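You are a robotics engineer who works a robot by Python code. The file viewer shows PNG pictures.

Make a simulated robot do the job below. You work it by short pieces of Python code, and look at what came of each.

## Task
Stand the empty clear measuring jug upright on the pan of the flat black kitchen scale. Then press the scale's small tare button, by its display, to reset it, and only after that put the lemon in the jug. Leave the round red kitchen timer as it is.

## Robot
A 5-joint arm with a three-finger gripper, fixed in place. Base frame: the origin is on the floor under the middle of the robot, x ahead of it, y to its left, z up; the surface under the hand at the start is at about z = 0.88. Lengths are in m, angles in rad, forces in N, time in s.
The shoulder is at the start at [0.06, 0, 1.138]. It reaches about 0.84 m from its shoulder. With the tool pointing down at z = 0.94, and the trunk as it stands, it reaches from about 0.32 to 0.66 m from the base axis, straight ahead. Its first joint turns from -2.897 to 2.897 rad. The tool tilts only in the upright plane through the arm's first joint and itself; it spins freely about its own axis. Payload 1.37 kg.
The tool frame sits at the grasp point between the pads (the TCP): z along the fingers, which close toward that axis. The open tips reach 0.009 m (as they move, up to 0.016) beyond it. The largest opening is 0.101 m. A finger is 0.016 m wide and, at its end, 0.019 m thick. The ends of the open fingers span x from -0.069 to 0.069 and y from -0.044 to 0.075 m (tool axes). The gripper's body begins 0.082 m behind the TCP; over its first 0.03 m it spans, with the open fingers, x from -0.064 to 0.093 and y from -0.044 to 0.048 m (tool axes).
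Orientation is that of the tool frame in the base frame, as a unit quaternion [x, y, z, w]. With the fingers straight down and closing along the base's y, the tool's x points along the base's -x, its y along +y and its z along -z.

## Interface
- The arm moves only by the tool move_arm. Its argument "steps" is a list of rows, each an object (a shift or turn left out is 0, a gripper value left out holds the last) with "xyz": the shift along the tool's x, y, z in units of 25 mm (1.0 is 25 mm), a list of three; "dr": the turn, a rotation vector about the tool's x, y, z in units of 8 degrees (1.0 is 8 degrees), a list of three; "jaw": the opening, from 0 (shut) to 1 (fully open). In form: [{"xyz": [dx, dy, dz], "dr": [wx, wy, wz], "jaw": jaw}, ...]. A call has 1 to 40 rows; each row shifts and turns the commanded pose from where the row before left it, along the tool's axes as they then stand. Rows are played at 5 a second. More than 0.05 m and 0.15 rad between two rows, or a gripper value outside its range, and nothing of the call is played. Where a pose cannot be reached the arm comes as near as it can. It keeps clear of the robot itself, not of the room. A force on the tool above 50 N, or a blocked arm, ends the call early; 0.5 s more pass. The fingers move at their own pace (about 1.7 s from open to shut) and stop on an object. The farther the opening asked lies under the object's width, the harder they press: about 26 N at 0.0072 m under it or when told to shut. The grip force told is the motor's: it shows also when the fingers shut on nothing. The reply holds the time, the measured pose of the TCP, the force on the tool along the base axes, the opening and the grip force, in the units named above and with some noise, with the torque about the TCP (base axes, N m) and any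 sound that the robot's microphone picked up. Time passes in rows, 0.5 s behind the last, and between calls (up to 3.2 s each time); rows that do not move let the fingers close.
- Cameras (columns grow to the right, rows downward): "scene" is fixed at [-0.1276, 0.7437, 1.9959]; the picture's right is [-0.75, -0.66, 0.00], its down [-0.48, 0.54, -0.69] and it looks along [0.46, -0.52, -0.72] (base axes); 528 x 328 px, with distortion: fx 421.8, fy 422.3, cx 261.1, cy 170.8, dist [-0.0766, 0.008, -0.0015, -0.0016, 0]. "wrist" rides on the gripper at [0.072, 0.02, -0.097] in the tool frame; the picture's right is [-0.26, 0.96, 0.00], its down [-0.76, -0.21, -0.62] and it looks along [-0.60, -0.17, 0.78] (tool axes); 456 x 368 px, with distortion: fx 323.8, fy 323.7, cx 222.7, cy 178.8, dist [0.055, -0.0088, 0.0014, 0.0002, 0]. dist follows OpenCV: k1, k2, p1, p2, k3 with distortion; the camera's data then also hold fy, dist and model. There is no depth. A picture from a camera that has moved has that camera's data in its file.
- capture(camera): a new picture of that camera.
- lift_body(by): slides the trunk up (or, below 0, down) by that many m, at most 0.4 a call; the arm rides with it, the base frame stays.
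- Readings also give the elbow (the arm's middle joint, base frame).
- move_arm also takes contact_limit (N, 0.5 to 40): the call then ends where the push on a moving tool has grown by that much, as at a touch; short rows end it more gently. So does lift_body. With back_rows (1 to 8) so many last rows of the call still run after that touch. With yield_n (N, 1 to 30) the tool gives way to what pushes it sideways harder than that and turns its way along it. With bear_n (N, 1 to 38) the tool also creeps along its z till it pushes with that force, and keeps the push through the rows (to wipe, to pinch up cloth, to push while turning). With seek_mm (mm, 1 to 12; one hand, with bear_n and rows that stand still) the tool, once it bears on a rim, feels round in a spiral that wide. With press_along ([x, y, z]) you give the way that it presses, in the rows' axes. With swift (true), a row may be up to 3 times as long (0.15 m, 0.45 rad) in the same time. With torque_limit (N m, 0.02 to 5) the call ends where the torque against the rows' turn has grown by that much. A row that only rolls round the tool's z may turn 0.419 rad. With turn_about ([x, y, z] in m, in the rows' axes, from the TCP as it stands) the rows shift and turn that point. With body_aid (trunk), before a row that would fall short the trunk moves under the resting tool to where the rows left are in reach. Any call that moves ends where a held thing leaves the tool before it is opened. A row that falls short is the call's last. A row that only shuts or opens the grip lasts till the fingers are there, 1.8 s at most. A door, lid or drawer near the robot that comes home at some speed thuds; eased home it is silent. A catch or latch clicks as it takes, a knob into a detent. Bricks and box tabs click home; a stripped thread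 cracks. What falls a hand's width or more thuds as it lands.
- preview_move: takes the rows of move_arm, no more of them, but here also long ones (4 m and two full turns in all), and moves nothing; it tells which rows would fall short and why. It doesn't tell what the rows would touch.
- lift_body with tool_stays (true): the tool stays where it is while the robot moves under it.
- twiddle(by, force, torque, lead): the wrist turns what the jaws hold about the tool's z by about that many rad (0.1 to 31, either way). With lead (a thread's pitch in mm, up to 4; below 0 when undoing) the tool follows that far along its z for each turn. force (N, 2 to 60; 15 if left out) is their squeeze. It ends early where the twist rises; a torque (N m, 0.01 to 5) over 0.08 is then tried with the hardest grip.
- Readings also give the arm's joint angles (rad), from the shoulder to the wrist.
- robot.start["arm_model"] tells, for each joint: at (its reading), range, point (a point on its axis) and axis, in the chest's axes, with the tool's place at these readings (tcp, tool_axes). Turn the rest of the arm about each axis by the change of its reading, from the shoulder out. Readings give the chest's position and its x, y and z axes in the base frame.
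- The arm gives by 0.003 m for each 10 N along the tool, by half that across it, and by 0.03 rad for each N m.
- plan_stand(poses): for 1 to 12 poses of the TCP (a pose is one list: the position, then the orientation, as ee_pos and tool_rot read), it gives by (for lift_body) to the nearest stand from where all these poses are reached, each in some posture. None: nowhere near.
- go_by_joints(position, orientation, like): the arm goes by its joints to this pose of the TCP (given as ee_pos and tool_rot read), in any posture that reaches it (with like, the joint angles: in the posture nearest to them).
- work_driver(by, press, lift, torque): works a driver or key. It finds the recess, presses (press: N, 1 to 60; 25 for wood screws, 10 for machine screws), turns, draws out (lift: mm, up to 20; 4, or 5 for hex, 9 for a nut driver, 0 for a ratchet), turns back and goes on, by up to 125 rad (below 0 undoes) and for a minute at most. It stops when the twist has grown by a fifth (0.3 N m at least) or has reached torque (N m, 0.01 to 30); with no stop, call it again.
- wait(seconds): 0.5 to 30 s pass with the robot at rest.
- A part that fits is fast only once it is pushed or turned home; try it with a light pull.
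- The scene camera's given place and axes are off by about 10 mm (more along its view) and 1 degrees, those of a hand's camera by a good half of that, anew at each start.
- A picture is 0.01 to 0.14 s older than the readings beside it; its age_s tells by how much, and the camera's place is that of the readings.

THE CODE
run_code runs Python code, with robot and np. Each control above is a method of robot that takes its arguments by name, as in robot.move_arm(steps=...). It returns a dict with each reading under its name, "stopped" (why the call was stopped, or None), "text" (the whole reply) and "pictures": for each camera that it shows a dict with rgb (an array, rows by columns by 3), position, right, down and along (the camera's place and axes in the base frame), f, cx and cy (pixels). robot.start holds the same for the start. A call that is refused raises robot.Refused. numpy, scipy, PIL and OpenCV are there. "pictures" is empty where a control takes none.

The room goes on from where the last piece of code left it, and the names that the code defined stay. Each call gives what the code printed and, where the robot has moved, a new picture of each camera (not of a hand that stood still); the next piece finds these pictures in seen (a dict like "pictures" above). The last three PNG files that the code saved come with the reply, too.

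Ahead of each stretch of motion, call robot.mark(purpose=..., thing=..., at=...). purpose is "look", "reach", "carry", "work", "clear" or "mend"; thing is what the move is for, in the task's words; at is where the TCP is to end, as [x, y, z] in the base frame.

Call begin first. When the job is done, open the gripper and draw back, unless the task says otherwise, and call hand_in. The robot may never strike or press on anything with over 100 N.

Request:
begin()

```text
The code runs in /workdir/runs/start0.
clock: 0.0
ee_pos: [0.4104, 0.0691, 1.2614]
tool_rot: [0.0, 1.0, 0.001, 0.0]
contact_force: [1.3, 0.4, 0.4]
moment: [-0.03, 0.01, 0.0]
opening: 0.0982
grip_force: 0.1
joint angles: [-0.192, 0.176, 0.0, 1.408, 0.0, 1.557, 0.192]
elbow: [0.149, 0.0166, 1.4633]
trunk travel left (down, up): [-0.537, 0.053]
chest position: [-0.0012, 0.0004, 1.1376]
chest axes: [[1.0, -0.0002, 0.0003], [0.0002, 1.0, -0.0009], [-0.0003, 0.0009, 1.0]]
at 0 s; pictures: scene, wrist
```

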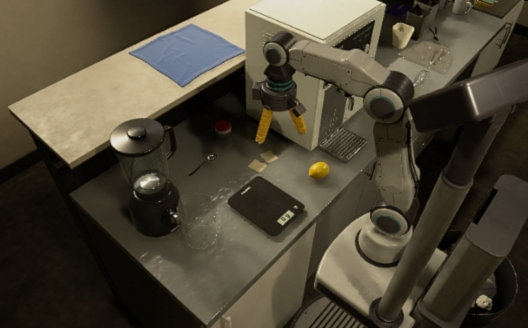

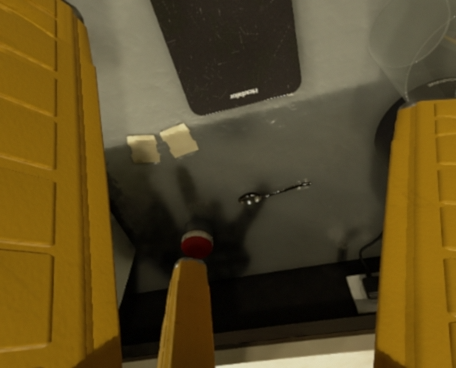

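```python
import cv2, json
from PIL import Image
s=robot.start
for k,v in s.items():
    if k!='pictures': print(k, v)
for c,p in s['pictures'].items():
    print(c,{k:v for k,v in p.items() if k!='rgb'})
def save(img,name,box=None,sc=3,gamma=1.0):
    a=img
    if box: a=a[box[1]:box[3],box[0]:box[2]]
    a=(255*(a/255.)**gamma).astype(np.uint8)
    a=cv2.resize(a,None,fx=sc,fy=sc,interpolation=cv2.INTER_CUBIC)
    Image.fromarray(a).save(name)
save(s['pictures']['scene']['rgb'],'a.png',(100,100,380,290),5,0.7)
save(s['pictures']['wrist']['rgb'],'b.png',None,3,0.7)
save(s['pictures']['scene']['rgb'],'c.png',None,3,0.7)
```

```text
stopped None
text clock: 0.0
ee_pos: [0.4104, 0.0691, 1.2614]
tool_rot: [0.0, 1.0, 0.001, 0.0]
contact_force: [1.3, 0.4, 0.4]
moment: [-0.03, 0.01, 0.0]
opening: 0.0982
grip_force: 0.1
joint angles: [-0.192, 0.176, 0.0, 1.408, 0.0, 1.557, 0.192]
elbow: [0.149, 0.0166, 1.4633]
trunk travel left (down, up): [-0.537, 0.053]
chest position: [-0.0012, 0.0004, 1.1376]
chest axes: [[1.0, -0.0002, 0.0003], [0.0002, 1.0, -0.0009], [-0.0003, 0.0009, 1.0]]
clock 0.0
ee_pos [0.4104, 0.0691, 1.2614]
tool_rot [0.0, 1.0, 0.001, 0.0]
contact_force [1.3, 0.4, 0.4]
moment [-0.03, 0.01, 0.0]
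opening 0.0982
grip_force 0.1
joint angles [-0.192, 0.176, 0.0, 1.408, 0.0, 1.557, 0.192]
elbow [0.149, 0.0166, 1.4633]
trunk travel left (down, up) [-0.537, 0.053]
chest position [-0.0012, 0.0004, 1.1376]
chest axes [[1.0, -0.0002, 0.0003], [0.0002, 1.0, -0.0009], [-0.0003, 0.0009, 1.0]]
arm_model {'at': [-0.19181, 0.17628, 0.0, 1.40831, 0.0, 1.55701, 0.19199], 'range': [[-2.86234, 2.86234], [-1.46608, 2.05949], [0.0, 0.0], [0.03491, 2.56563], [0.0, 0.0], [-2.00713, 2.00713], [-3.00197, 3.00197]], 'point': [[0.0603, -0.0008, -0.1563], [0.0604, -0.001, 0.0001], [0.0778, 0.0023, 0.0998], [0.1524, 0.0166, 0.3264], [0.2356, 0.0327, 0.3603], [0.4113, 0.0668, 0.3578], [0.4113, 0.0669, 0.2878]], 'axis': [[-0.0003, 0.0009, -1.0], [-0.1906, 0.9817, 0.0009], [0.0, 0.0, 0.0], [-0.1906, 0.9817, 0.0009], [0.0, 0.0, 0.0], [-0.1906, 0.9817, 0.0009], [-0.0003, 0.0009, -1.0]], 'slides': [False, False, False, False, False, False, False], 'tcp': [0.4112, 0.067, 0.1229], 'tool_axes': [[-1.0, 0.0002, 0.0003], [0.0002, 1.0, 0.0009], [-0.0003, 0.0009, -1.0]]}
scene {'position': array([-0.1276,  0.7437,  1.9959]), 'right': array([-0.7474, -0.6643,  0.    ]), 'down': array([-0.4791,  0.539 , -0.6928]), 'along': array([ 0.4603, -0.5178, -0.7211]), 'f': 421.8, 'cx': 261.1, 'cy': 170.8, 'fy': 422.3, 'dist': array([-0.0766,  0.008 , -0.0015, -0.0016,  0.    ]), 'model': 'radial', 'age_s': 0.019}
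wrist {'position': array([0.3371, 0.088 , 1.3567]), 'right': array([ 0.2649,  0.9643, -0.0012]), 'down': array([ 0.7561, -0.2069,  0.6208]), 'along': array([ 0.5984, -0.1654, -0.7839]), 'f': 323.8, 'cx': 222.7, 'cy': 178.8, 'fy': 323.7, 'dist': array([ 0.055 , -0.0088,  0.0014,  0.0002,  0.    ]), 'model': 'radial', 'age_s': 0.022}
at 0 s; pictures: a.png, b.png, c.png
```

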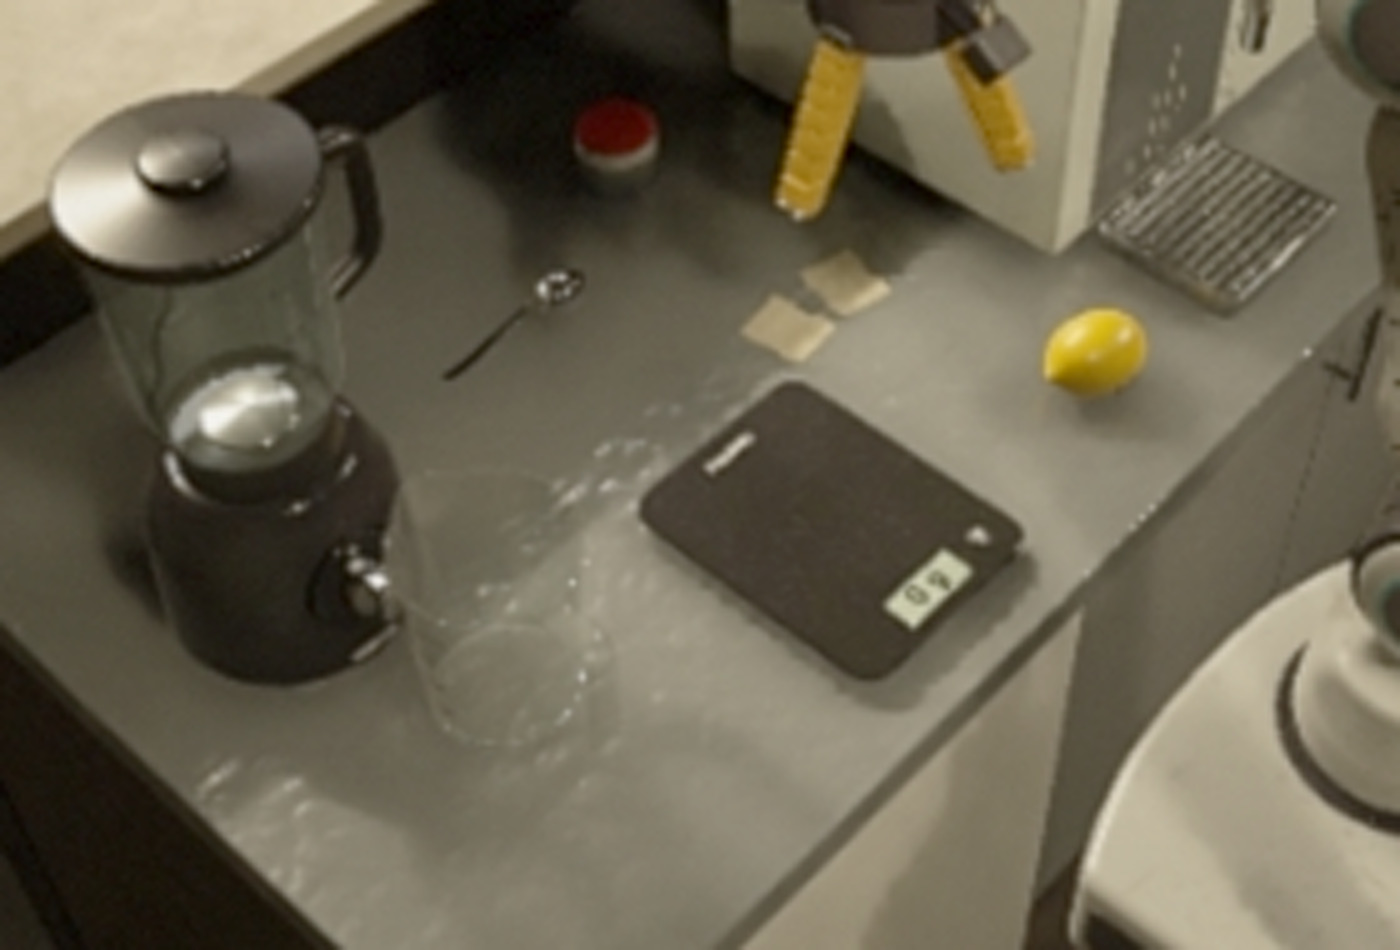

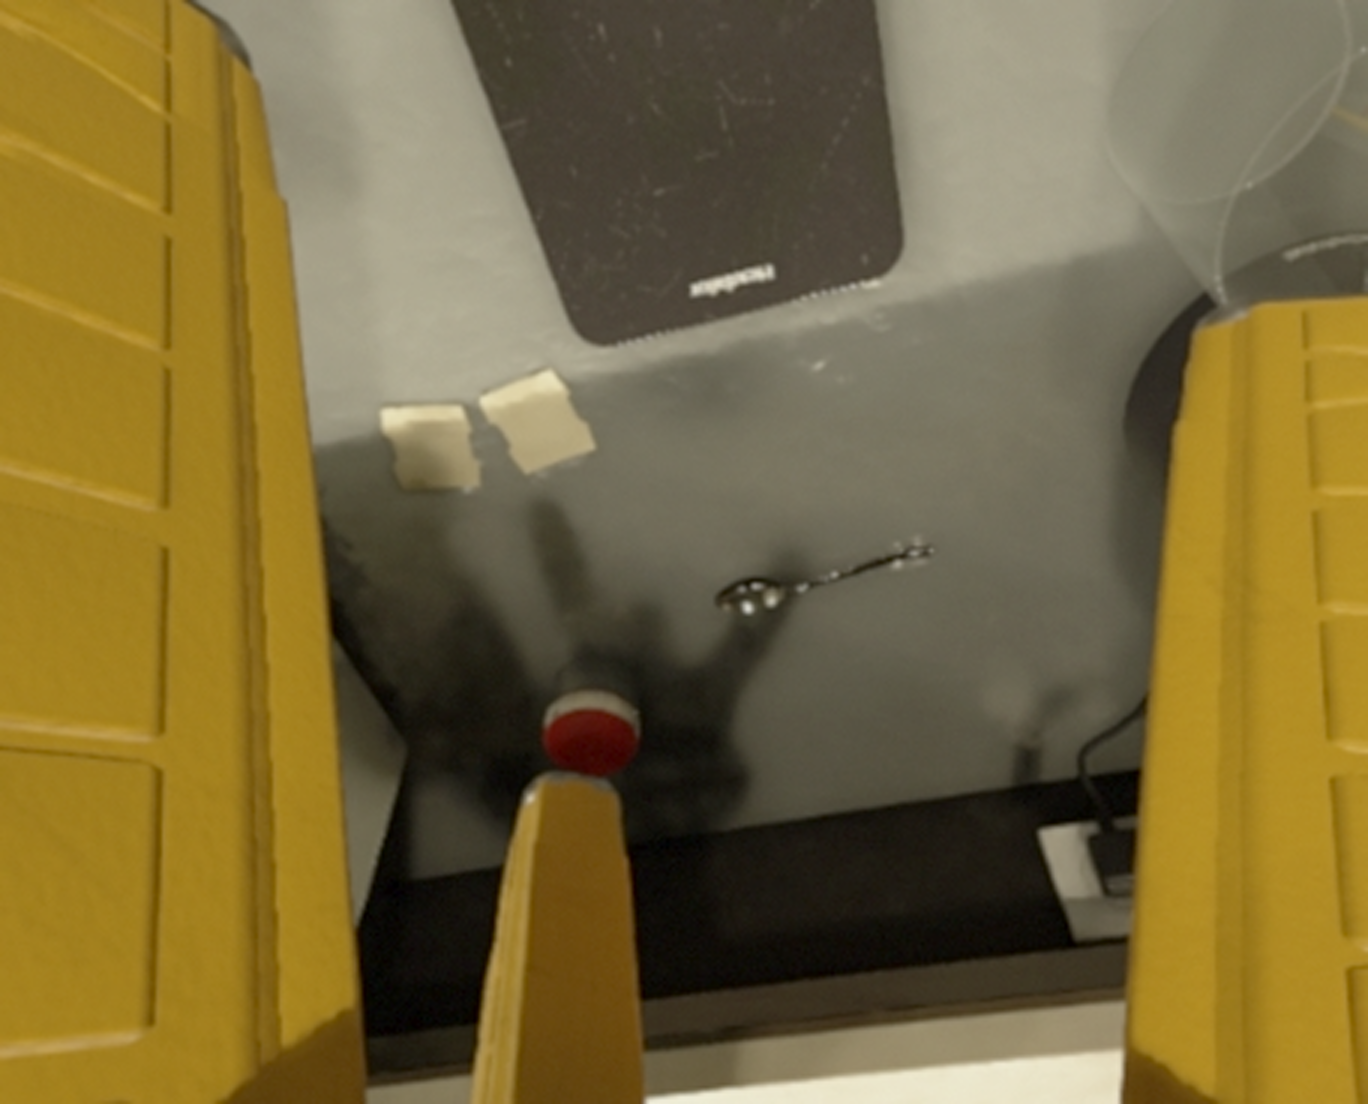

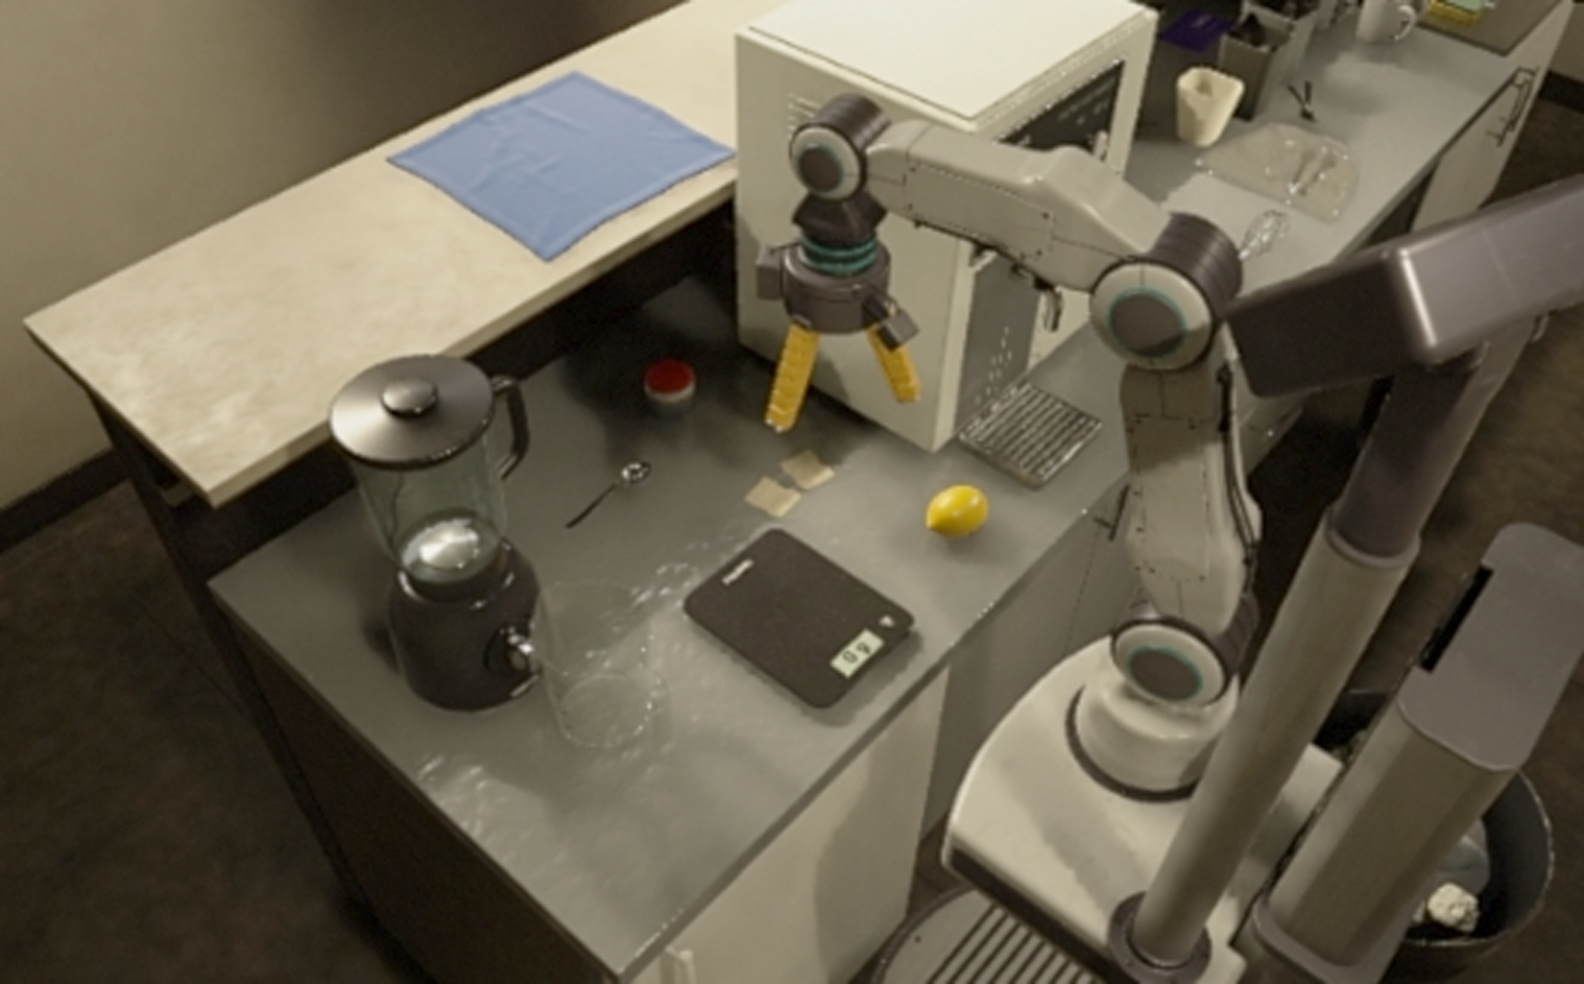

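```python
def avg(cam,n=12):
    ims=[];p=None
    for i in range(n):
        r=robot.capture(camera=cam)
        p=r['pictures'][cam]; ims.append(p['rgb'].astype(float))
    p=dict(p); p['rgb']=np.mean(ims,0); return p
S0=avg('scene',16); W0=avg('wrist',10)
def savec(img,name,box=None,sc=3,lo=None,hi=None):
    a=img.astype(float)
    if box: a=a[box[1]:box[3],box[0]:box[2]]
    if lo is None: lo,hi=np.percentile(a,1),np.percentile(a,99.7)
    a=np.clip((a-lo)/(hi-lo),0,1)*255
    a=cv2.resize(a,None,fx=sc,fy=sc,interpolation=cv2.INTER_CUBIC)
    Image.fromarray(np.clip(a,0,255).astype(np.uint8)).save(name)
savec(S0['rgb'],'a.png',(165,180,245,260),13,50,150)
savec(W0['rgb'],'b.png',(340,0,456,120),9,50,170)
savec(S0['rgb'],'c.png',(220,150,340,245),11)
print(robot.capture(camera='scene')['text'])
```

```text
taken
at 0 s; pictures: a.png, b.png, c.png
```

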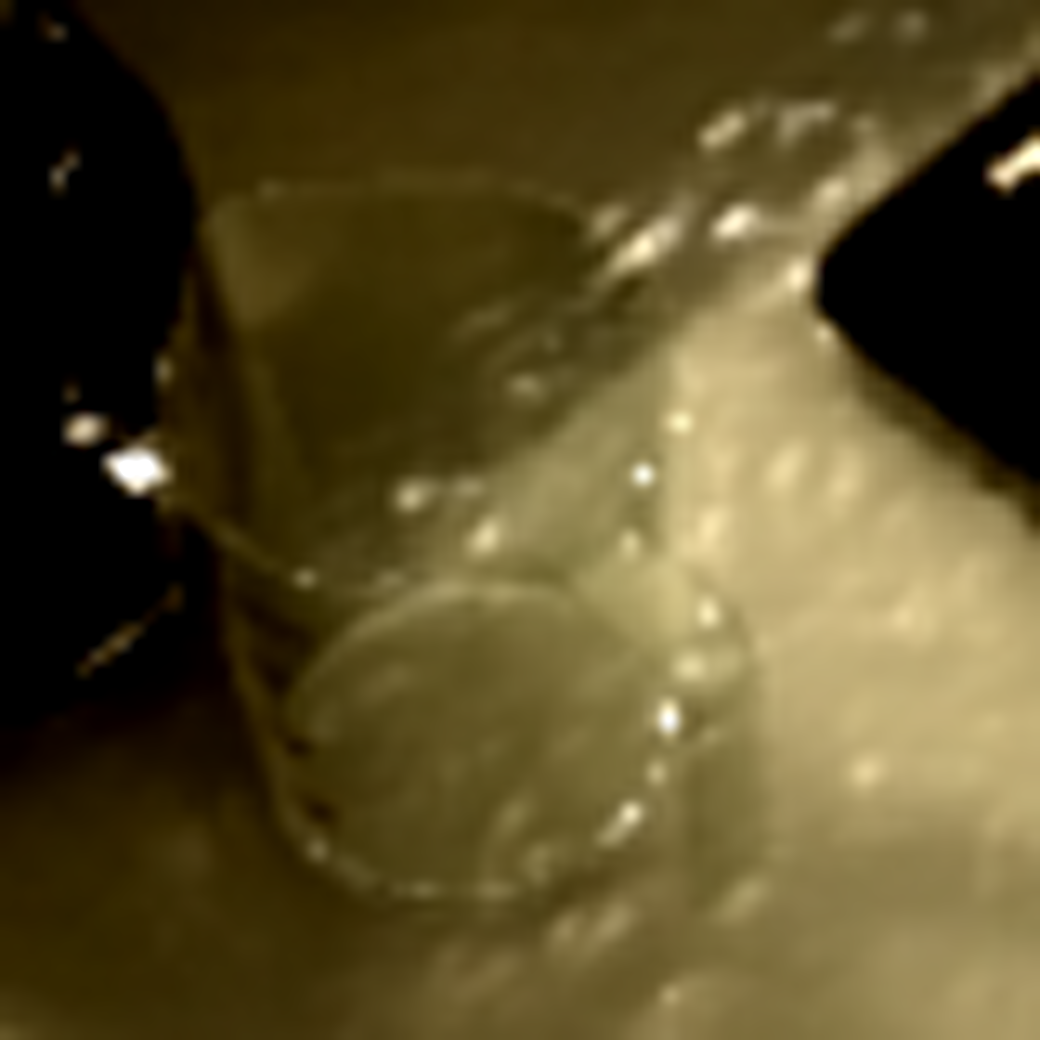

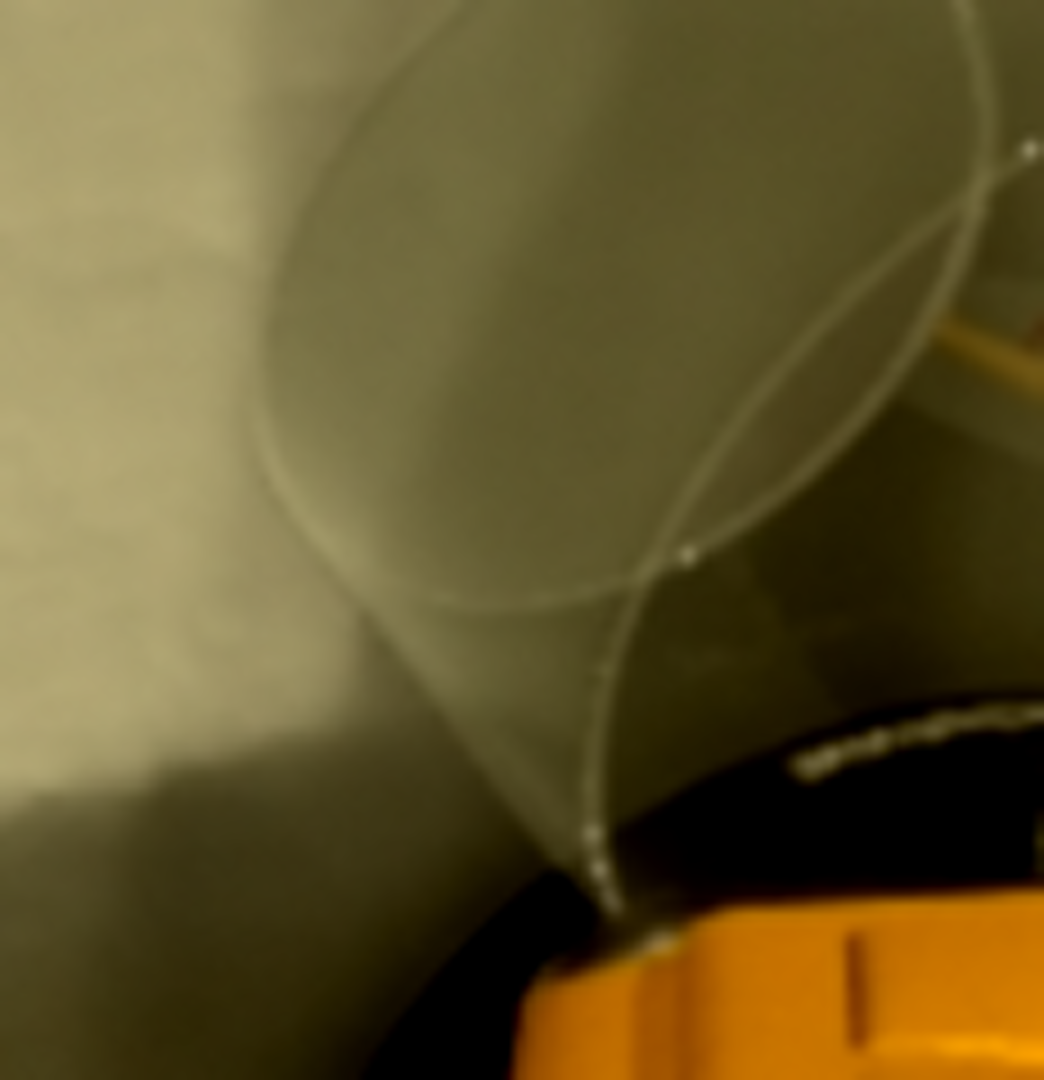

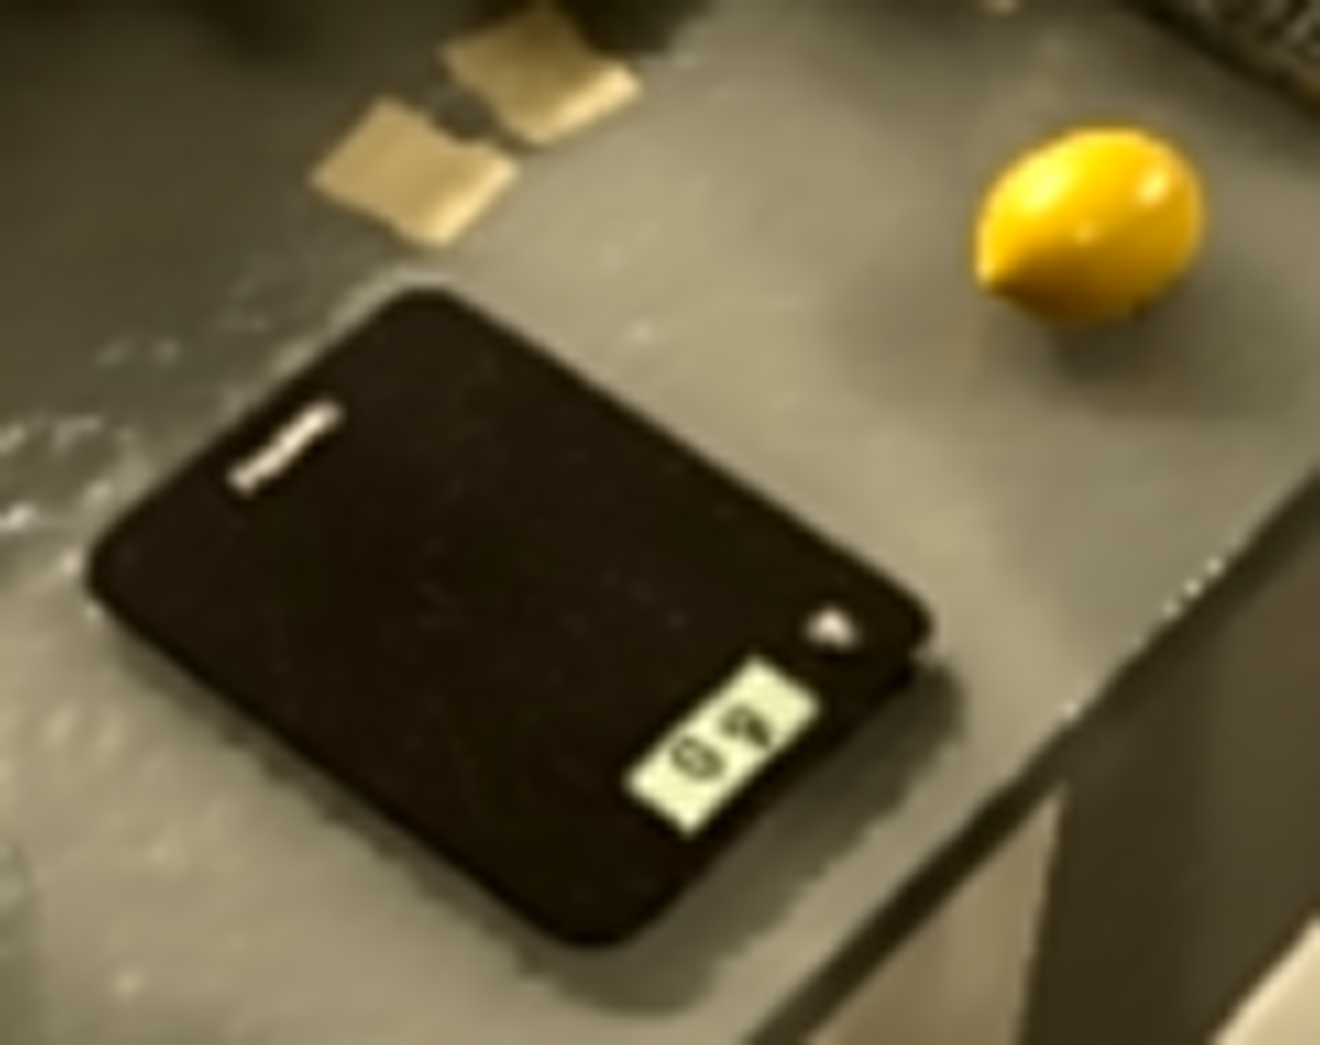

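```python
from scipy.spatial.transform import Rotation as Rot
from scipy.optimize import least_squares
np.set_printoptions(precision=4,suppress=True)
def KM(p): return np.array([[p['f'],0,p['cx']],[0,p.get('fy',p['f']),p['cy']],[0,0,1.]])
def RM(p): return np.array([p['right'],p['down'],p['along']]).T
def ray(p,u,v):
    n=cv2.undistortPoints(np.array([[[u,v]]],float),KM(p),np.array(p['dist'],float))[0,0]
    d=RM(p)@np.array([n[0],n[1],1]); return d/np.linalg.norm(d)
def onz(p,u,v,z):
    d=ray(p,u,v); o=np.array(p['position']); return o+d*(z-o[2])/d[2]
def proj(p,X):
    X=np.atleast_2d(X).astype(float)
    c=(X-np.array(p['position']))@RM(p)
    return cv2.projectPoints(c,np.zeros(3),np.zeros(3),KM(p),np.array(p['dist'],float))[0][:,0]
def tri(obs):
    A=np.zeros((3,3));b=np.zeros(3)
    for p,u,v in obs:
        d=ray(p,u,v);M=np.eye(3)-np.outer(d,d);A+=M;b+=M@np.array(p['position'])
    X=np.linalg.solve(A,b)
    return X,[np.round(proj(p,X)[0]-[u,v],1) for p,u,v in obs]
def cr(box,sc): return lambda x,y:(box[0]+(x+.5)/sc-.5,box[1]+(y+.5)/sc-.5)
cS=cr((220,150),11); cW=cr((0,0),3); cA=cr((100,100),5)
pairs={'logo':(cS(285,447),cW(733,281)),
 'sachet1 a':(cS(312,180),cW(596,448)),'s1 b':(cS(385,98),cW(527,474)),'s1 c':(cS(520,170),cW(480,400)),'s1 d':(cS(438,248),cW(552,369)),
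 's2 c':(cS(640,88),cW(381,410)),'s2 d':(cS(543,146),cW(463,404)),
 'timer':(cA(615,128),cW(591,741)),'spoon end':(cA(446,378),cW(934,549)),'spoon bowl':(cA(558,285),cW(750,595))}
for k,(a,b) in pairs.items():
    print(k,tri([(S0,*a),(W0,*b)]), onz(S0,*a,.88),onz(W0,*b,.88))
print('scale')
for x,y in [(425,275),(75,570),(590,965),(948,620),(830,628),(722,745)]:
    print(onz(S0,*cS(x,y),.90))
print('lemon',onz(S0,*cS(1090,225),.908))
cJ=cr((165,180),13)
for x,y in [(290,740),(480,588),(672,730),(470,895)]: print('jug base',onz(S0,*cJ(x,y),.885))
cJW=cr((340,0),9)
for x,y in [(465,0),(330,170),(262,370),(400,590),(520,603),(688,553),(900,380),(985,170),(962,5)]: print('jug base w',onz(W0,*cJW(x,y),.885))
```

```text
logo (array([0.5399, 0.0668, 0.9082]), [array([1.3, 0.8]), array([1.7, 3.2])]) [0.5631 0.0495 0.88  ] [0.5468 0.064  0.88  ]
sachet1 a (array([ 0.6214, -0.0318,  0.8959]), [array([1. , 0.8]), array([1.1, 2.6])]) [ 0.638  -0.0439  0.88  ] [ 0.6256 -0.0361  0.88  ]
s1 b (array([ 0.6273, -0.075 ,  0.8979]), [array([1.1, 0.9]), array([1.2, 2.8])]) [ 0.6461 -0.0894  0.88  ] [ 0.6323 -0.0813  0.88  ]
s1 c (array([ 0.5739, -0.0821,  0.8962]), [array([0.9, 0.5]), array([1.4, 2. ])]) [ 0.5887 -0.094   0.88  ] [ 0.5779 -0.0889  0.88  ]
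s1 d (array([ 0.5688, -0.0379,  0.8954]), [array([1.4, 0.8]), array([2. , 3.2])]) [ 0.5851 -0.0485  0.88  ] [ 0.5701 -0.0434  0.88  ]
s2 c (array([ 0.5605, -0.1296,  0.9086]), [array([1.3, 0.5]), array([2.3, 2.4])]) [ 0.5838 -0.1513  0.88  ] [ 0.5694 -0.1452  0.88  ]
s2 d (array([ 0.5686, -0.0878,  0.9068]), [array([1. , 0.5]), array([1.5, 2.1])]) [ 0.5903 -0.1079  0.88  ] [ 0.5779 -0.0991  0.88  ]
timer (array([ 0.8238, -0.1019,  0.9297]), [array([0.2, 1.2]), array([-0.5,  2.4])]) [ 0.8745 -0.1462  0.88  ] [ 0.8728 -0.1204  0.88  ]
spoon end (array([0.7482, 0.1439, 0.8944]), [array([0.7, 1.2]), array([0.4, 2.8])]) [0.7665 0.1338 0.88  ] [0.7539 0.1457 0.88  ]
spoon bowl (array([0.7543, 0.0269, 0.897 ]), [array([0.8, 1.4]), array([0.3, 3.1])]) [0.7757 0.0124 0.88  ] [0.7615 0.0259 0.88  ]
scale
[ 0.5674 -0.0225  0.9   ]
[0.5646 0.1413 0.9   ]
[0.3517 0.1475 0.9   ]
[ 0.3524 -0.0208  0.9   ]
[0.3773 0.0054 0.9   ]
[0.3736 0.0616 0.9   ]
lemon [ 0.415  -0.1777  0.908 ]
jug base [0.5656 0.3201 0.885 ]
jug base [0.5648 0.2574 0.885 ]
jug base [0.4979 0.2554 0.885 ]
jug base [0.4996 0.3213 0.885 ]
jug base w [0.4736 0.2714 0.885 ]
jug base w [0.491  0.2541 0.885 ]
jug base w [0.5169 0.2452 0.885 ]
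jug base w [0.5575 0.2665 0.885 ]
jug base w [0.5649 0.2846 0.885 ]
jug base w [0.5638 0.3089 0.885 ]
jug base w [0.5452 0.3362 0.885 ]
jug base w [0.5175 0.3434 0.885 ]
jug base w [0.4938 0.3369 0.885 ]
at 0 s; pictures: none, as the robot has not moved
```

```python
def fitc(P):
    P=np.array(P)[:,:2];A=np.c_[2*P,np.ones(len(P))];b=(P**2).sum(1);x=np.linalg.lstsq(A,b,rcond=None)[0]
    r=np.sqrt(x[2]+x[0]**2+x[1]**2);return x[:2],r,np.std(np.linalg.norm(P-x[:2],axis=1))
baseS=[cJ(*q) for q in [(290,720),(360,628),(480,588),(570,603),(672,720),(628,818),(500,893),(420,890),(318,850)]]
rimS=[cJ(*q) for q in [(400,180),(500,185),(575,215),(660,300),(680,420),(643,474),(390,582),(305,577),(220,535),(163,450),(162,370)]]
baseW=[cJW(*q) for q in [(465,0),(330,170),(262,370),(400,590),(520,603),(688,553),(900,380),(985,170),(962,5)]]
rimW=[cJW(*q) for q in [(1030,150),(960,205),(850,295),(750,410),(650,570),(605,670),(592,830),(612,900)]]
print('baseS',fitc([onz(S0,*q,.885) for q in baseS]),'baseW',fitc([onz(W0,*q,.885) for q in baseW]))
for z in [1.0,1.01,1.02,1.03,1.04]:
    print(z,fitc([onz(S0,*q,z) for q in rimS]),fitc([onz(W0,*q,z) for q in rimW]))
print('spout',onz(S0,*cJ(215,210),1.02),'handle',onz(S0,*cJ(710,610),1.0),onz(S0,*cJ(730,660),.99),onz(S0,*cJ(735,900),.91))
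print('blender base',[onz(S0,*cA(*q),.885) for q in [(160,590),(275,682),(395,620)]],fitc([onz(S0,*cA(*q),.885) for q in [(160,590),(200,655),(275,682),(350,665),(395,620)]]))
for z in [1.2,1.24,1.28]: print('lid',z,fitc([onz(S0,*cA(*q),z) for q in [(50,195),(190,92),(322,165),(180,275)]]))
# finger geometry in tool frame
R0=Rot.from_quat(s['tool_rot']).as_matrix();p0=np.array(s['ee_pos'])
camT=R0.T@(W0['position']-p0); print('cam in tool',camT,R0.T@RM(W0))
def onplane_tool(p,R,pos,u,v,n,d):
    o=R.T@(np.array(p['position'])-pos);dd=R.T@ray(p,u,v);n=np.array(n);t=(d-n@o)/(n@dd);return o+t*dd
for q in [(1198,325),(1175,425),(1150,700),(1125,1090),(1250,312),(1225,700),(1215,1090),(1365,298)]:
    print('R',q,onplane_tool(W0,R0,p0,*cW(*q),[1,0,0],0.008),onplane_tool(W0,R0,p0,*cW(*q),[1,0,0],-0.008))
savec(S0['rgb'],'a.png',(235,25,325,155),8)
```

```text
baseS (array([0.532 , 0.2894]), np.float64(0.04631316696459048), np.float64(0.0010134595420058308)) baseW (array([0.5174, 0.2946]), np.float64(0.04897707656391357), np.float64(0.0005480784251279896))
1.0 (array([0.5481, 0.2759]), np.float64(0.0605469939373114), np.float64(0.0011233292729121442)) (array([0.5322, 0.3107]), np.float64(0.06422058720282517), np.float64(0.0003294980540191002))
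1.01 (array([0.5413, 0.2806]), np.float64(0.05993903135133915), np.float64(0.0011120497340737744)) (array([0.5267, 0.3045]), np.float64(0.06242017825406065), np.float64(0.0003202606541306752))
1.02 (array([0.5345, 0.2853]), np.float64(0.05933106876536337), np.float64(0.0011007701952354305)) (array([0.5212, 0.2982]), np.float64(0.060619769305285176), np.float64(0.00031102325424225405))
1.03 (array([0.5277, 0.29  ]), np.float64(0.05872310617938679), np.float64(0.00108949065639706)) (array([0.5158, 0.292 ]), np.float64(0.05881936035650836), np.float64(0.0003017858543538563))
1.04 (array([0.5209, 0.2947]), np.float64(0.05811514359340878), np.float64(0.00107821111755872)) (array([0.5103, 0.2857]), np.float64(0.05701895140773299), np.float64(0.00029254845446544873))
spout [0.6075 0.2832 1.02  ] handle [0.4502 0.2775 1.    ] [0.4427 0.2796 0.99  ] [0.4382 0.2903 0.91  ]
blender base [array([0.7596, 0.3929, 0.885 ]), array([0.6439, 0.3882, 0.885 ]), array([0.6241, 0.3042, 0.885 ])] (array([0.7036, 0.3267]), np.float64(0.08485000288720272), np.float64(0.002512269377577928))
lid 1.2 (array([0.7393, 0.3037]), np.float64(0.07861324487654156), np.float64(0.0013881000639906886))
lid 1.24 (array([0.6957, 0.3258]), np.float64(0.074662334215574), np.float64(0.0013183375277931238))
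lid 1.28 (array([0.6521, 0.3479]), np.float64(0.07071142355461037), np.float64(0.0012485749915956289))
cam in tool [ 0.0733  0.0191 -0.0953] [[-0.2649 -0.7561 -0.5984]
 [ 0.9643 -0.2057 -0.167 ]
 [ 0.0031 -0.6212  0.7836]]
R (1198, 325) [0.008  0.0636 0.0087] [-0.008   0.0745  0.0342]
R (1175, 425) [ 0.008   0.0545 -0.0089] [-0.008   0.0632  0.0122]
R (1150, 700) [ 0.008   0.0398 -0.0429] [-0.008   0.0448 -0.0301]
R (1125, 1090) [ 0.008   0.0283 -0.0699] [-0.008   0.0305 -0.0637]
R (1250, 312) [0.008  0.0691 0.0089] [-0.008   0.0814  0.0344]
R (1225, 700) [ 0.008   0.0447 -0.044 ] [-0.008   0.0509 -0.0315]
R (1215, 1090) [ 0.008   0.0329 -0.0703] [-0.008   0.0363 -0.0642]
R (1365, 298) [0.008  0.0794 0.0063] [-0.008   0.0942  0.0312]
at 0 s; pictures: a.png
```

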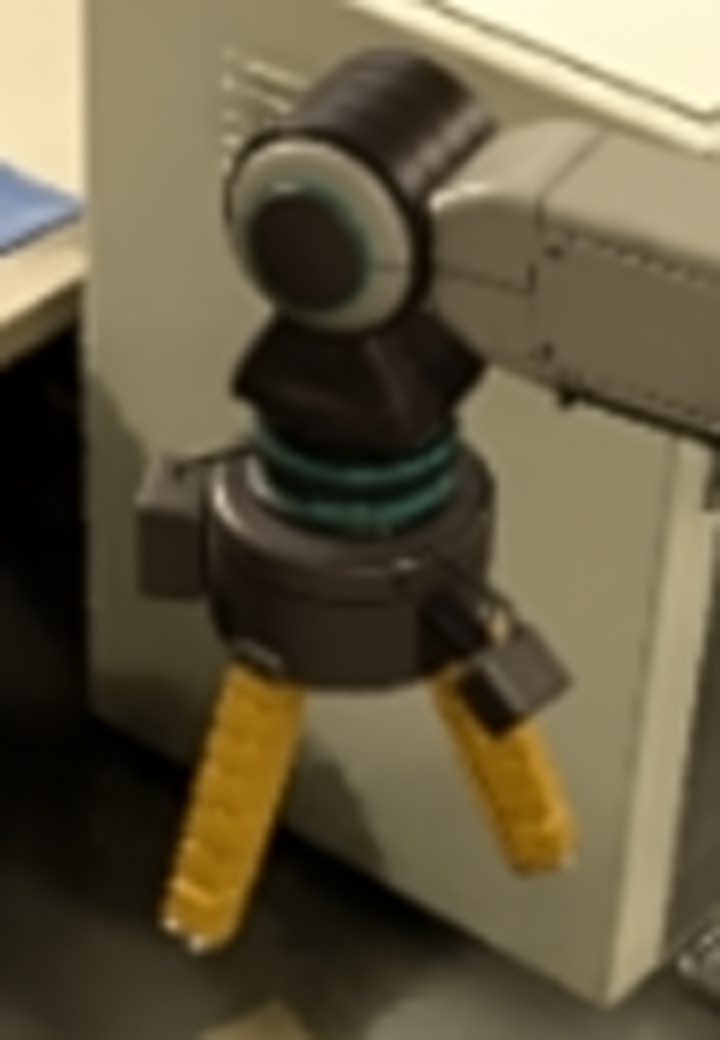

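```python
from scipy.interpolate import PchipInterpolator
J1=np.array([0.059,-0.0004]); RD=np.diag([-1.,1,-1])
def ori(pos,yaw,tilt=0):
    az=np.arctan2(pos[1]-J1[1],pos[0]-J1[0]); t=np.array([-np.sin(az),np.cos(az),0])
    return Rot.from_rotvec(-t*np.radians(tilt)).as_matrix()@Rot.from_euler('z',yaw,degrees=True).as_matrix()@RD
def decomp(pos,R):
    az=np.arctan2(pos[1]-J1[1],pos[0]-J1[0]); t=np.array([-np.sin(az),np.cos(az),0]); rad=np.array([np.cos(az),np.sin(az),0])
    tilt=np.arctan2(R[:,2]@rad,-R[2,2]); M=Rot.from_rotvec(t*tilt).as_matrix()@R@RD
    return np.degrees(np.arctan2(M[1,0],M[0,0])),np.degrees(tilt)
cur=dict(pos=p0.copy(),yaw=0.,tilt=0.,jaw=1.0); last=s
def plan(wps,v=0.035,w=0.12,ease=True,n=None):
    # wps: list of (pos,yaw,tilt,jaw)
    Q=np.array([[*cur['pos'],cur['yaw'],cur['tilt'],cur['jaw']]]+[[*p,y,t,j] for p,y,t,j in wps],float)
    d=np.diff(Q,axis=0); L=np.maximum(np.linalg.norm(d[:,:3],axis=1)/v,np.radians(np.hypot(d[:,3],d[:,4]))/w); L=np.maximum(L,1e-3)
    T=np.r_[0,np.cumsum(L)]; f=PchipInterpolator(T,Q)
    if n is None: n=int(np.ceil(T[-1]))+(2 if ease else 0)
    sp=np.ones(n)
    if ease and n>=3:
        ramp=[.35,.7] if n>=5 else [.5]
        for i,a in enumerate(ramp): sp[i]=a; sp[-1-i]=a
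    P=f(np.cumsum(sp)/sp.sum()*T[-1])
    rows=[];p=Q[0,:3];R=ori(p,Q[0,3],Q[0,4])
    for q in P:
        R2=ori(q[:3],q[3],q[4])
        rows.append({'xyz':(R.T@(q[:3]-p)/.025).tolist(),'dr':(Rot.from_matrix(R.T@R2).as_rotvec()/np.radians(8)).tolist(),'jaw':float(np.clip(q[5],0,1))})
        p,R=q[:3],R2
    return rows,P
def pose(r): return np.array(r['ee_pos']),Rot.from_quat(r['tool_rot']).as_matrix()
def go(wps,v=0.035,w=0.12,ease=True,n=None,extra=[],**kw):
    global last
    rows,P=plan(wps,v,w,ease,n)
    r=robot.move_arm(steps=rows+extra,**kw); last=r
    q=P[-1]; cur.update(pos=q[:3].copy(),yaw=q[3],tilt=q[4],jaw=q[5])
    for e in extra:
        if 'jaw' in e: cur['jaw']=e['jaw']
    p,R=pose(r)
    print(r['text']); print('err',p-cur['pos'],'yaw,tilt',decomp(p,R),'stopped',r['stopped'])
    return r
wp=[([0.452,0.285,1.18],14,0,1.0)]
rows,P=plan(wp+[([0.4995,0.3486,1.065],20,0,.45),([0.4995,0.3486,0.99],20,0,.45)])
print(robot.preview_move(steps=rows)['text'])
robot.mark(purpose='reach',thing='clear measuring jug',at=[0.4995,0.3486,0.99])
r=go(wp)
W1=avg('wrist',8); S1=avg('scene',8); r1=r
savec(W1['rgb'],'a.png',None,3)
```

```text
every row is in reach
clock: 2.4
ee_pos: [0.4539, 0.2835, 1.1793]
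tool_rot: [-0.121, 0.993, -0.002, -0.001]
contact_force: [-0.9, -0.3, 0.3]
moment: [-0.01, -0.01, -0.02]
opening: 0.0982
grip_force: 0.1
joint angles: [-0.625, 0.6, 0.0, 1.037, 0.0, 1.508, 0.382]
elbow: [0.2378, 0.1294, 1.3977]
joints allow a turn about the tool's z of: [2.618, -3.316]
trunk travel left (down, up): [-0.537, 0.053]
chest position: [-0.0006, 0.0005, 1.1381]
chest axes: [[1.0, 0.0, 0.0001], [0.0, 1.0, -0.0014], [-0.0001, 0.0014, 1.0]]
err [ 0.0019 -0.0015 -0.0007] yaw,tilt (np.float64(13.894617372441047), np.float64(-0.21066701461798315)) stopped None
at 2 s; pictures: scene, wrist, a.png
```

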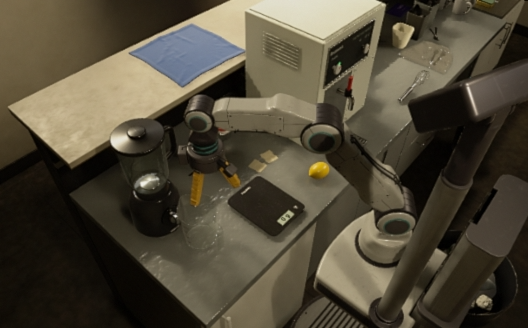

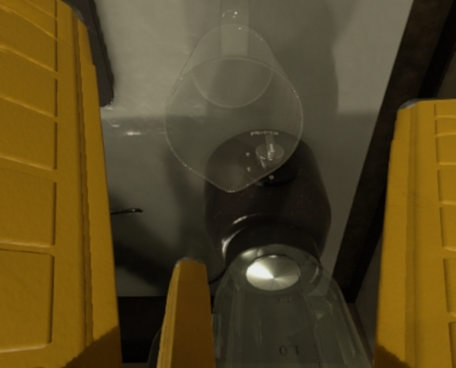

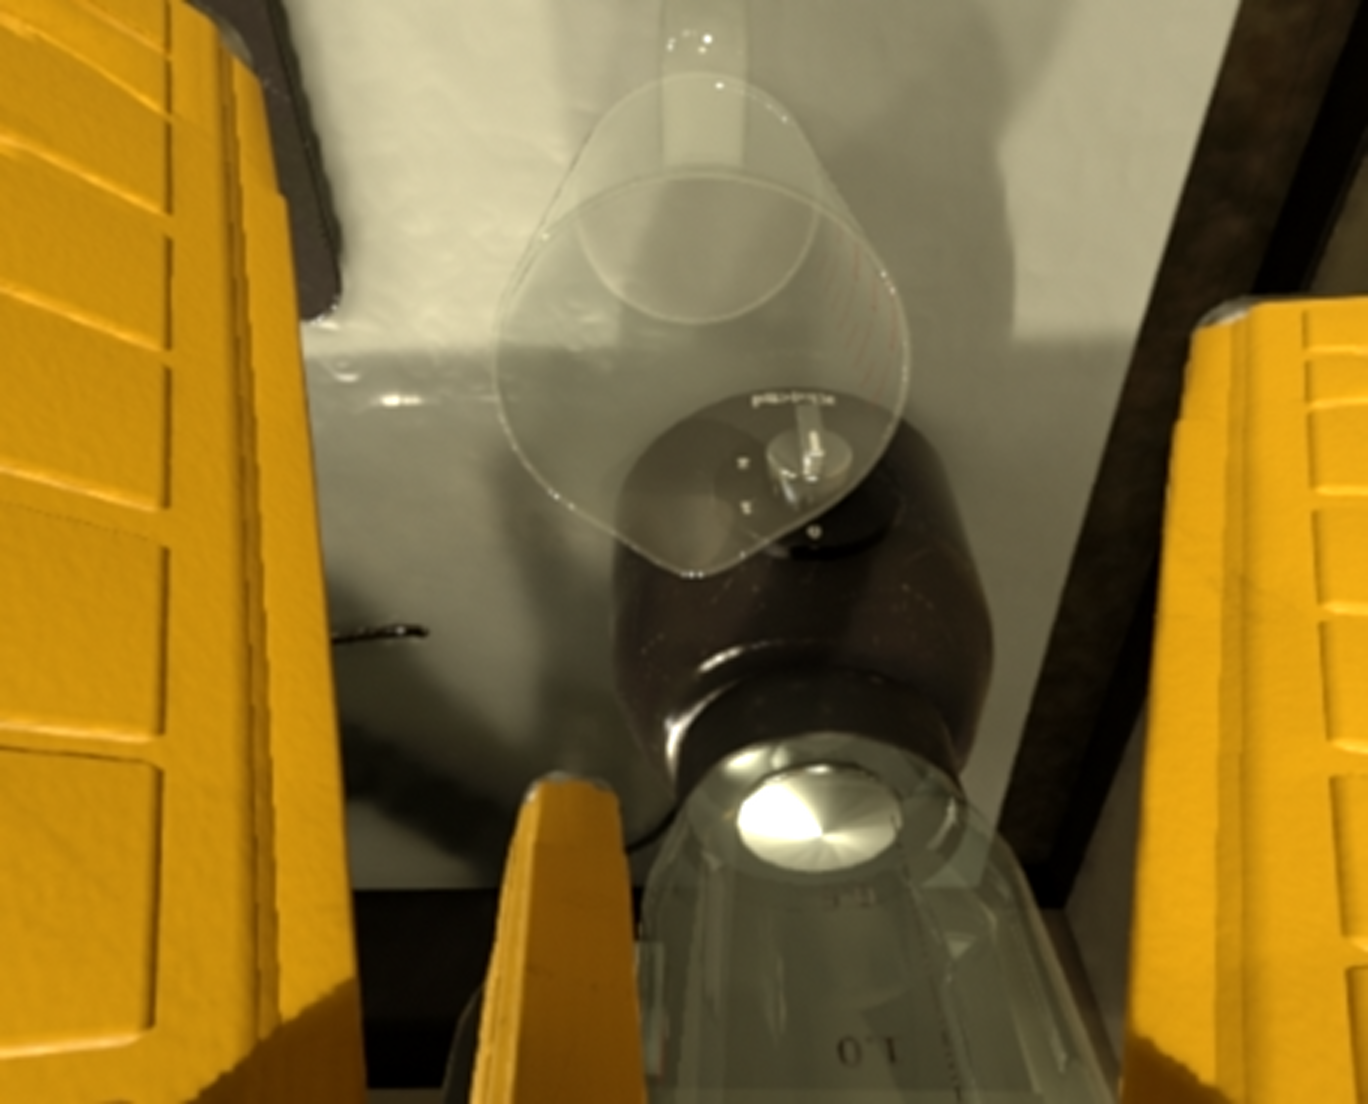

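```python
def avg(cam,n=12):
    ims=[];ps=[];Rs=[]
    for i in range(n):
        p=robot.capture(camera=cam)['pictures'][cam]; ims.append(p['rgb'].astype(float)); ps.append(p['position']); Rs.append(RM(p))
    p=dict(p); p['rgb']=np.mean(ims,0); p['position']=np.mean(ps,0); M=Rot.from_matrix(np.array(Rs)).mean().as_matrix()
    p['right'],p['down'],p['along']=M.T; p['sd']=np.std(ps,0); return p
W1=avg('wrist',12); print(W1['position'],W1['sd'])
rim1=[cW(*q) for q in [(700,172),(620,187),(545,236),(508,295),(495,360),(508,432),(780,185),(840,222),(886,275),(908,345),(898,420)]]
base1=[cW(*q) for q in [(697,72),(640,87),(720,75),(785,118),(818,205),(790,275),(745,310),(692,322),(640,308),(600,272),(577,220)]]
print('base',fitc([onz(W1,*q,.885) for q in base1]))
for z in [1.015,1.02,1.025,1.03,1.035]:
    print(z,fitc([onz(W1,*q,z) for q in rim1]),fitc([onz(W0,*q,z) for q in rimW]))
print(tri([(W0,*cW(934,549)),(W1,*cW(430,632))]))
def adj(p,x):
    q=dict(p); M=RM(p); q['position']=np.array(p['position'])+M@x[:3]; M2=M@Rot.from_rotvec(x[3:6]).as_matrix(); q['right'],q['down'],q['along']=M2.T; return q
pts={k:[('S0',a),('W0',b)] for k,(a,b) in pairs.items()}
pts['spoon end'].append(('W1',cW(430,632)))
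zprior={'sachet1 a':(.001,.002),'s1 b':(.001,.002),'spoon end':(.003,.003)}
views={'S0':S0,'W0':W0,'W1':W1}
circ=[('S0',baseS,0),('S0',rimS,1),('W0',baseW,0),('W0',rimW,1),('W1',base1,0),('W1',rim1,1)]
def BA():
    names=list(pts); X0=[tri([(views[v],*uv) for v,uv in pts[k]])[0] for k in names]
    x0=np.r_[np.zeros(12),.88,.519,.295,.049,.06,1.025,np.ravel(X0)]
    def res(x):
        V={k:adj(p,x[:6] if k[0]=='S' else x[6:12]) for k,p in views.items()}
        o=list(x[:3]/[.007,.007,.014])+list(x[3:6]/.012)+list(x[6:9]/.004)+list(x[9:12]/.007)+[(x[12]-.88)/.004]
        for i,k in enumerate(names):
            X=x[18+3*i:21+3*i]
            for v,uv in pts[k]: o+=list((proj(V[v],X)[0]-uv)/.7)
            if k in zprior: o.append((X[2]-x[12]-zprior[k][0])/zprior[k][1])
        for v,qs,t in circ:
            z=x[17] if t else x[12]+.003
            for q in qs:
                X=onz(V[v],*q,z); o.append((np.linalg.norm(X[:2]-x[13:15])-x[15+t])/(np.linalg.norm(X-V[v]['position'])/V[v]['f']))
        return np.array(o)
    R=least_squares(res,x0,x_scale=.01,loss='soft_l1'); sd=np.sqrt(np.diag(np.linalg.inv(R.jac.T@R.jac)))
    print('cost',R.cost,len(R.fun));print('S',R.x[:6],'W',R.x[6:12],sd[6:12]);print('table,jug',R.x[12:18],sd[12:18])
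    for i,k in enumerate(names): print(k,R.x[18+3*i:21+3*i],sd[18+3*i:21+3*i])
    return R.x
xb=BA()
Sa=adj(S0,xb[:6]); W1a=adj(W1,xb[6:12])
print('scale',[onz(Sa,*cS(x,y),.90) for x,y in [(425,275),(75,570),(590,965),(948,620),(830,628),(722,745)]])
print('lemon',onz(Sa,*cS(1090,225),.908))
print('spout',onz(W1a,*cW(693,576),xb[17]),'knob',tri([(Sa,*cA(372,590)),(W1a,*cW(810,440))]))
```

```text
[0.3772 0.2856 1.2758] [0. 0. 0.]
base (array([0.5158, 0.2918]), np.float64(0.04892949380756662), np.float64(0.0006917848321278399))
1.015 (array([0.5231, 0.2906]), np.float64(0.06234420569825833), np.float64(0.0004633632132680034)) (array([0.524 , 0.3013]), np.float64(0.06151997377966116), np.float64(0.0003156419541865115))
1.02 (array([0.5203, 0.2905]), np.float64(0.06114895635588508), np.float64(0.00045447971608112114)) (array([0.5212, 0.2982]), np.float64(0.060619769305285176), np.float64(0.00031102325424225405))
1.025 (array([0.5175, 0.2904]), np.float64(0.05995370701350919), np.float64(0.00044559621889423985)) (array([0.5185, 0.2951]), np.float64(0.05971956483089263), np.float64(0.0003064045542980775))
1.03 (array([0.5147, 0.2903]), np.float64(0.0587584576711326), np.float64(0.00043671272170734635)) (array([0.5158, 0.292 ]), np.float64(0.05881936035650836), np.float64(0.0003017858543538563))
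1.035 (array([0.5119, 0.2902]), np.float64(0.05756320832875926), np.float64(0.0004278292245204719)) (array([0.513 , 0.2889]), np.float64(0.0579191558821155), np.float64(0.0002971671544096812))
(array([0.745 , 0.1445, 0.889 ]), [array([-0.1, -0.4]), array([0.1, 0.5])])
cost 9.317916341494154 117
S [ 0.0044 -0.0008 -0.0013 -0.005   0.0037 -0.0079] W [ 0.0001 -0.0003  0.0031  0.0007 -0.0086 -0.003 ] [0.0035 0.0037 0.0037 0.0043 0.0054 0.0038]
table,jug [0.8821 0.5163 0.2878 0.0483 0.0588 1.0269] [0.0039 0.005  0.004  0.0005 0.0005 0.0037]
logo [0.538  0.0603 0.8976] [0.0062 0.0046 0.007 ]
sachet1 a [ 0.6218 -0.0398  0.8833] [0.0062 0.0053 0.0044]
s1 b [ 0.6288 -0.0847  0.8832] [0.0063 0.0055 0.0044]
s1 c [ 0.5764 -0.0932  0.88  ] [0.0085 0.0071 0.0123]
s1 d [ 0.5685 -0.0473  0.8813] [0.0076 0.0059 0.0104]
s2 c [ 0.566  -0.1468  0.8852] [0.0094 0.0094 0.0151]
s2 d [ 0.5713 -0.0993  0.8902] [0.0085 0.0073 0.0124]
timer [ 0.8123 -0.1021  0.9312] [0.0115 0.0075 0.0095]
spoon end [0.7462 0.1392 0.8853] [0.0068 0.0054 0.0044]
spoon bowl [0.7492 0.0223 0.891 ] [0.0088 0.0058 0.0079]
scale [array([ 0.5537, -0.0222,  0.9   ]), array([0.5502, 0.1411, 0.9   ]), array([0.3389, 0.1455, 0.9   ]), array([ 0.3403, -0.0226,  0.9   ]), array([0.365 , 0.0038, 0.9   ]), array([0.361 , 0.0599, 0.9   ])]
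lemon [ 0.4032 -0.1787  0.908 ]
spout [0.5886 0.2848 1.0269] knob (array([0.5802, 0.3298, 0.9635]), [array([0.7, 0.7]), array([0.2, 2.7])])
at 2 s; pictures: none, as the robot has not moved
```

```python
jc=np.array([0.5165,0.2895]); g=np.radians(228)
G=np.r_[jc+0.0615*np.array([np.cos(g),np.sin(g)]),0.992]
Rg=ori(G,-42,10); H=G-Rg[:,2]*0.07
print(G,H,Rg)
rows,P=plan([(H,-42,10,.48),(G,-42,10,.48)]); print(robot.preview_move(steps=rows)['text'])
robot.mark(purpose='reach',thing='clear measuring jug',at=G.tolist())
r2=go([(H,-42,10,.48)],w=0.135)
W2=avg('wrist',10); S2=avg('scene',8)
savec(W2['rgb'],'a.png',None,3); savec(S2['rgb'],'b.png',(150,120,300,260),7)
```

```text
[0.4753 0.2438 0.992 ] [0.4649 0.2376 1.0609] [[-0.7392  0.6566  0.1498]
 [ 0.6715  0.7358  0.0879]
 [-0.0525  0.1655 -0.9848]]
every row is in reach
clock: 5.3
ee_pos: [0.4657, 0.2366, 1.0607]
tool_rot: [0.357, 0.93, 0.066, 0.055]
contact_force: [-0.6, -0.8, 0.6]
moment: [-0.03, 0.01, 0.01]
opening: 0.0475
grip_force: 2.8
joint angles: [-0.525, 0.506, 0.0, 1.684, 0.0, 0.778, 1.258]
elbow: [0.2305, 0.0978, 1.4163]
joints allow a turn about the tool's z of: [1.745, -4.189]
trunk travel left (down, up): [-0.537, 0.053]
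chest position: [-0.0007, 0.0003, 1.1381]
chest axes: [[1.0, 0.0, 0.0001], [0.0, 1.0, -0.0012], [-0.0001, 0.0012, 1.0]]
err [ 0.0008 -0.001  -0.0002] yaw,tilt (np.float64(-41.98530415552971), np.float64(9.856778255967678)) stopped None
at 5 s; pictures: scene, wrist, a.png, b.png
```

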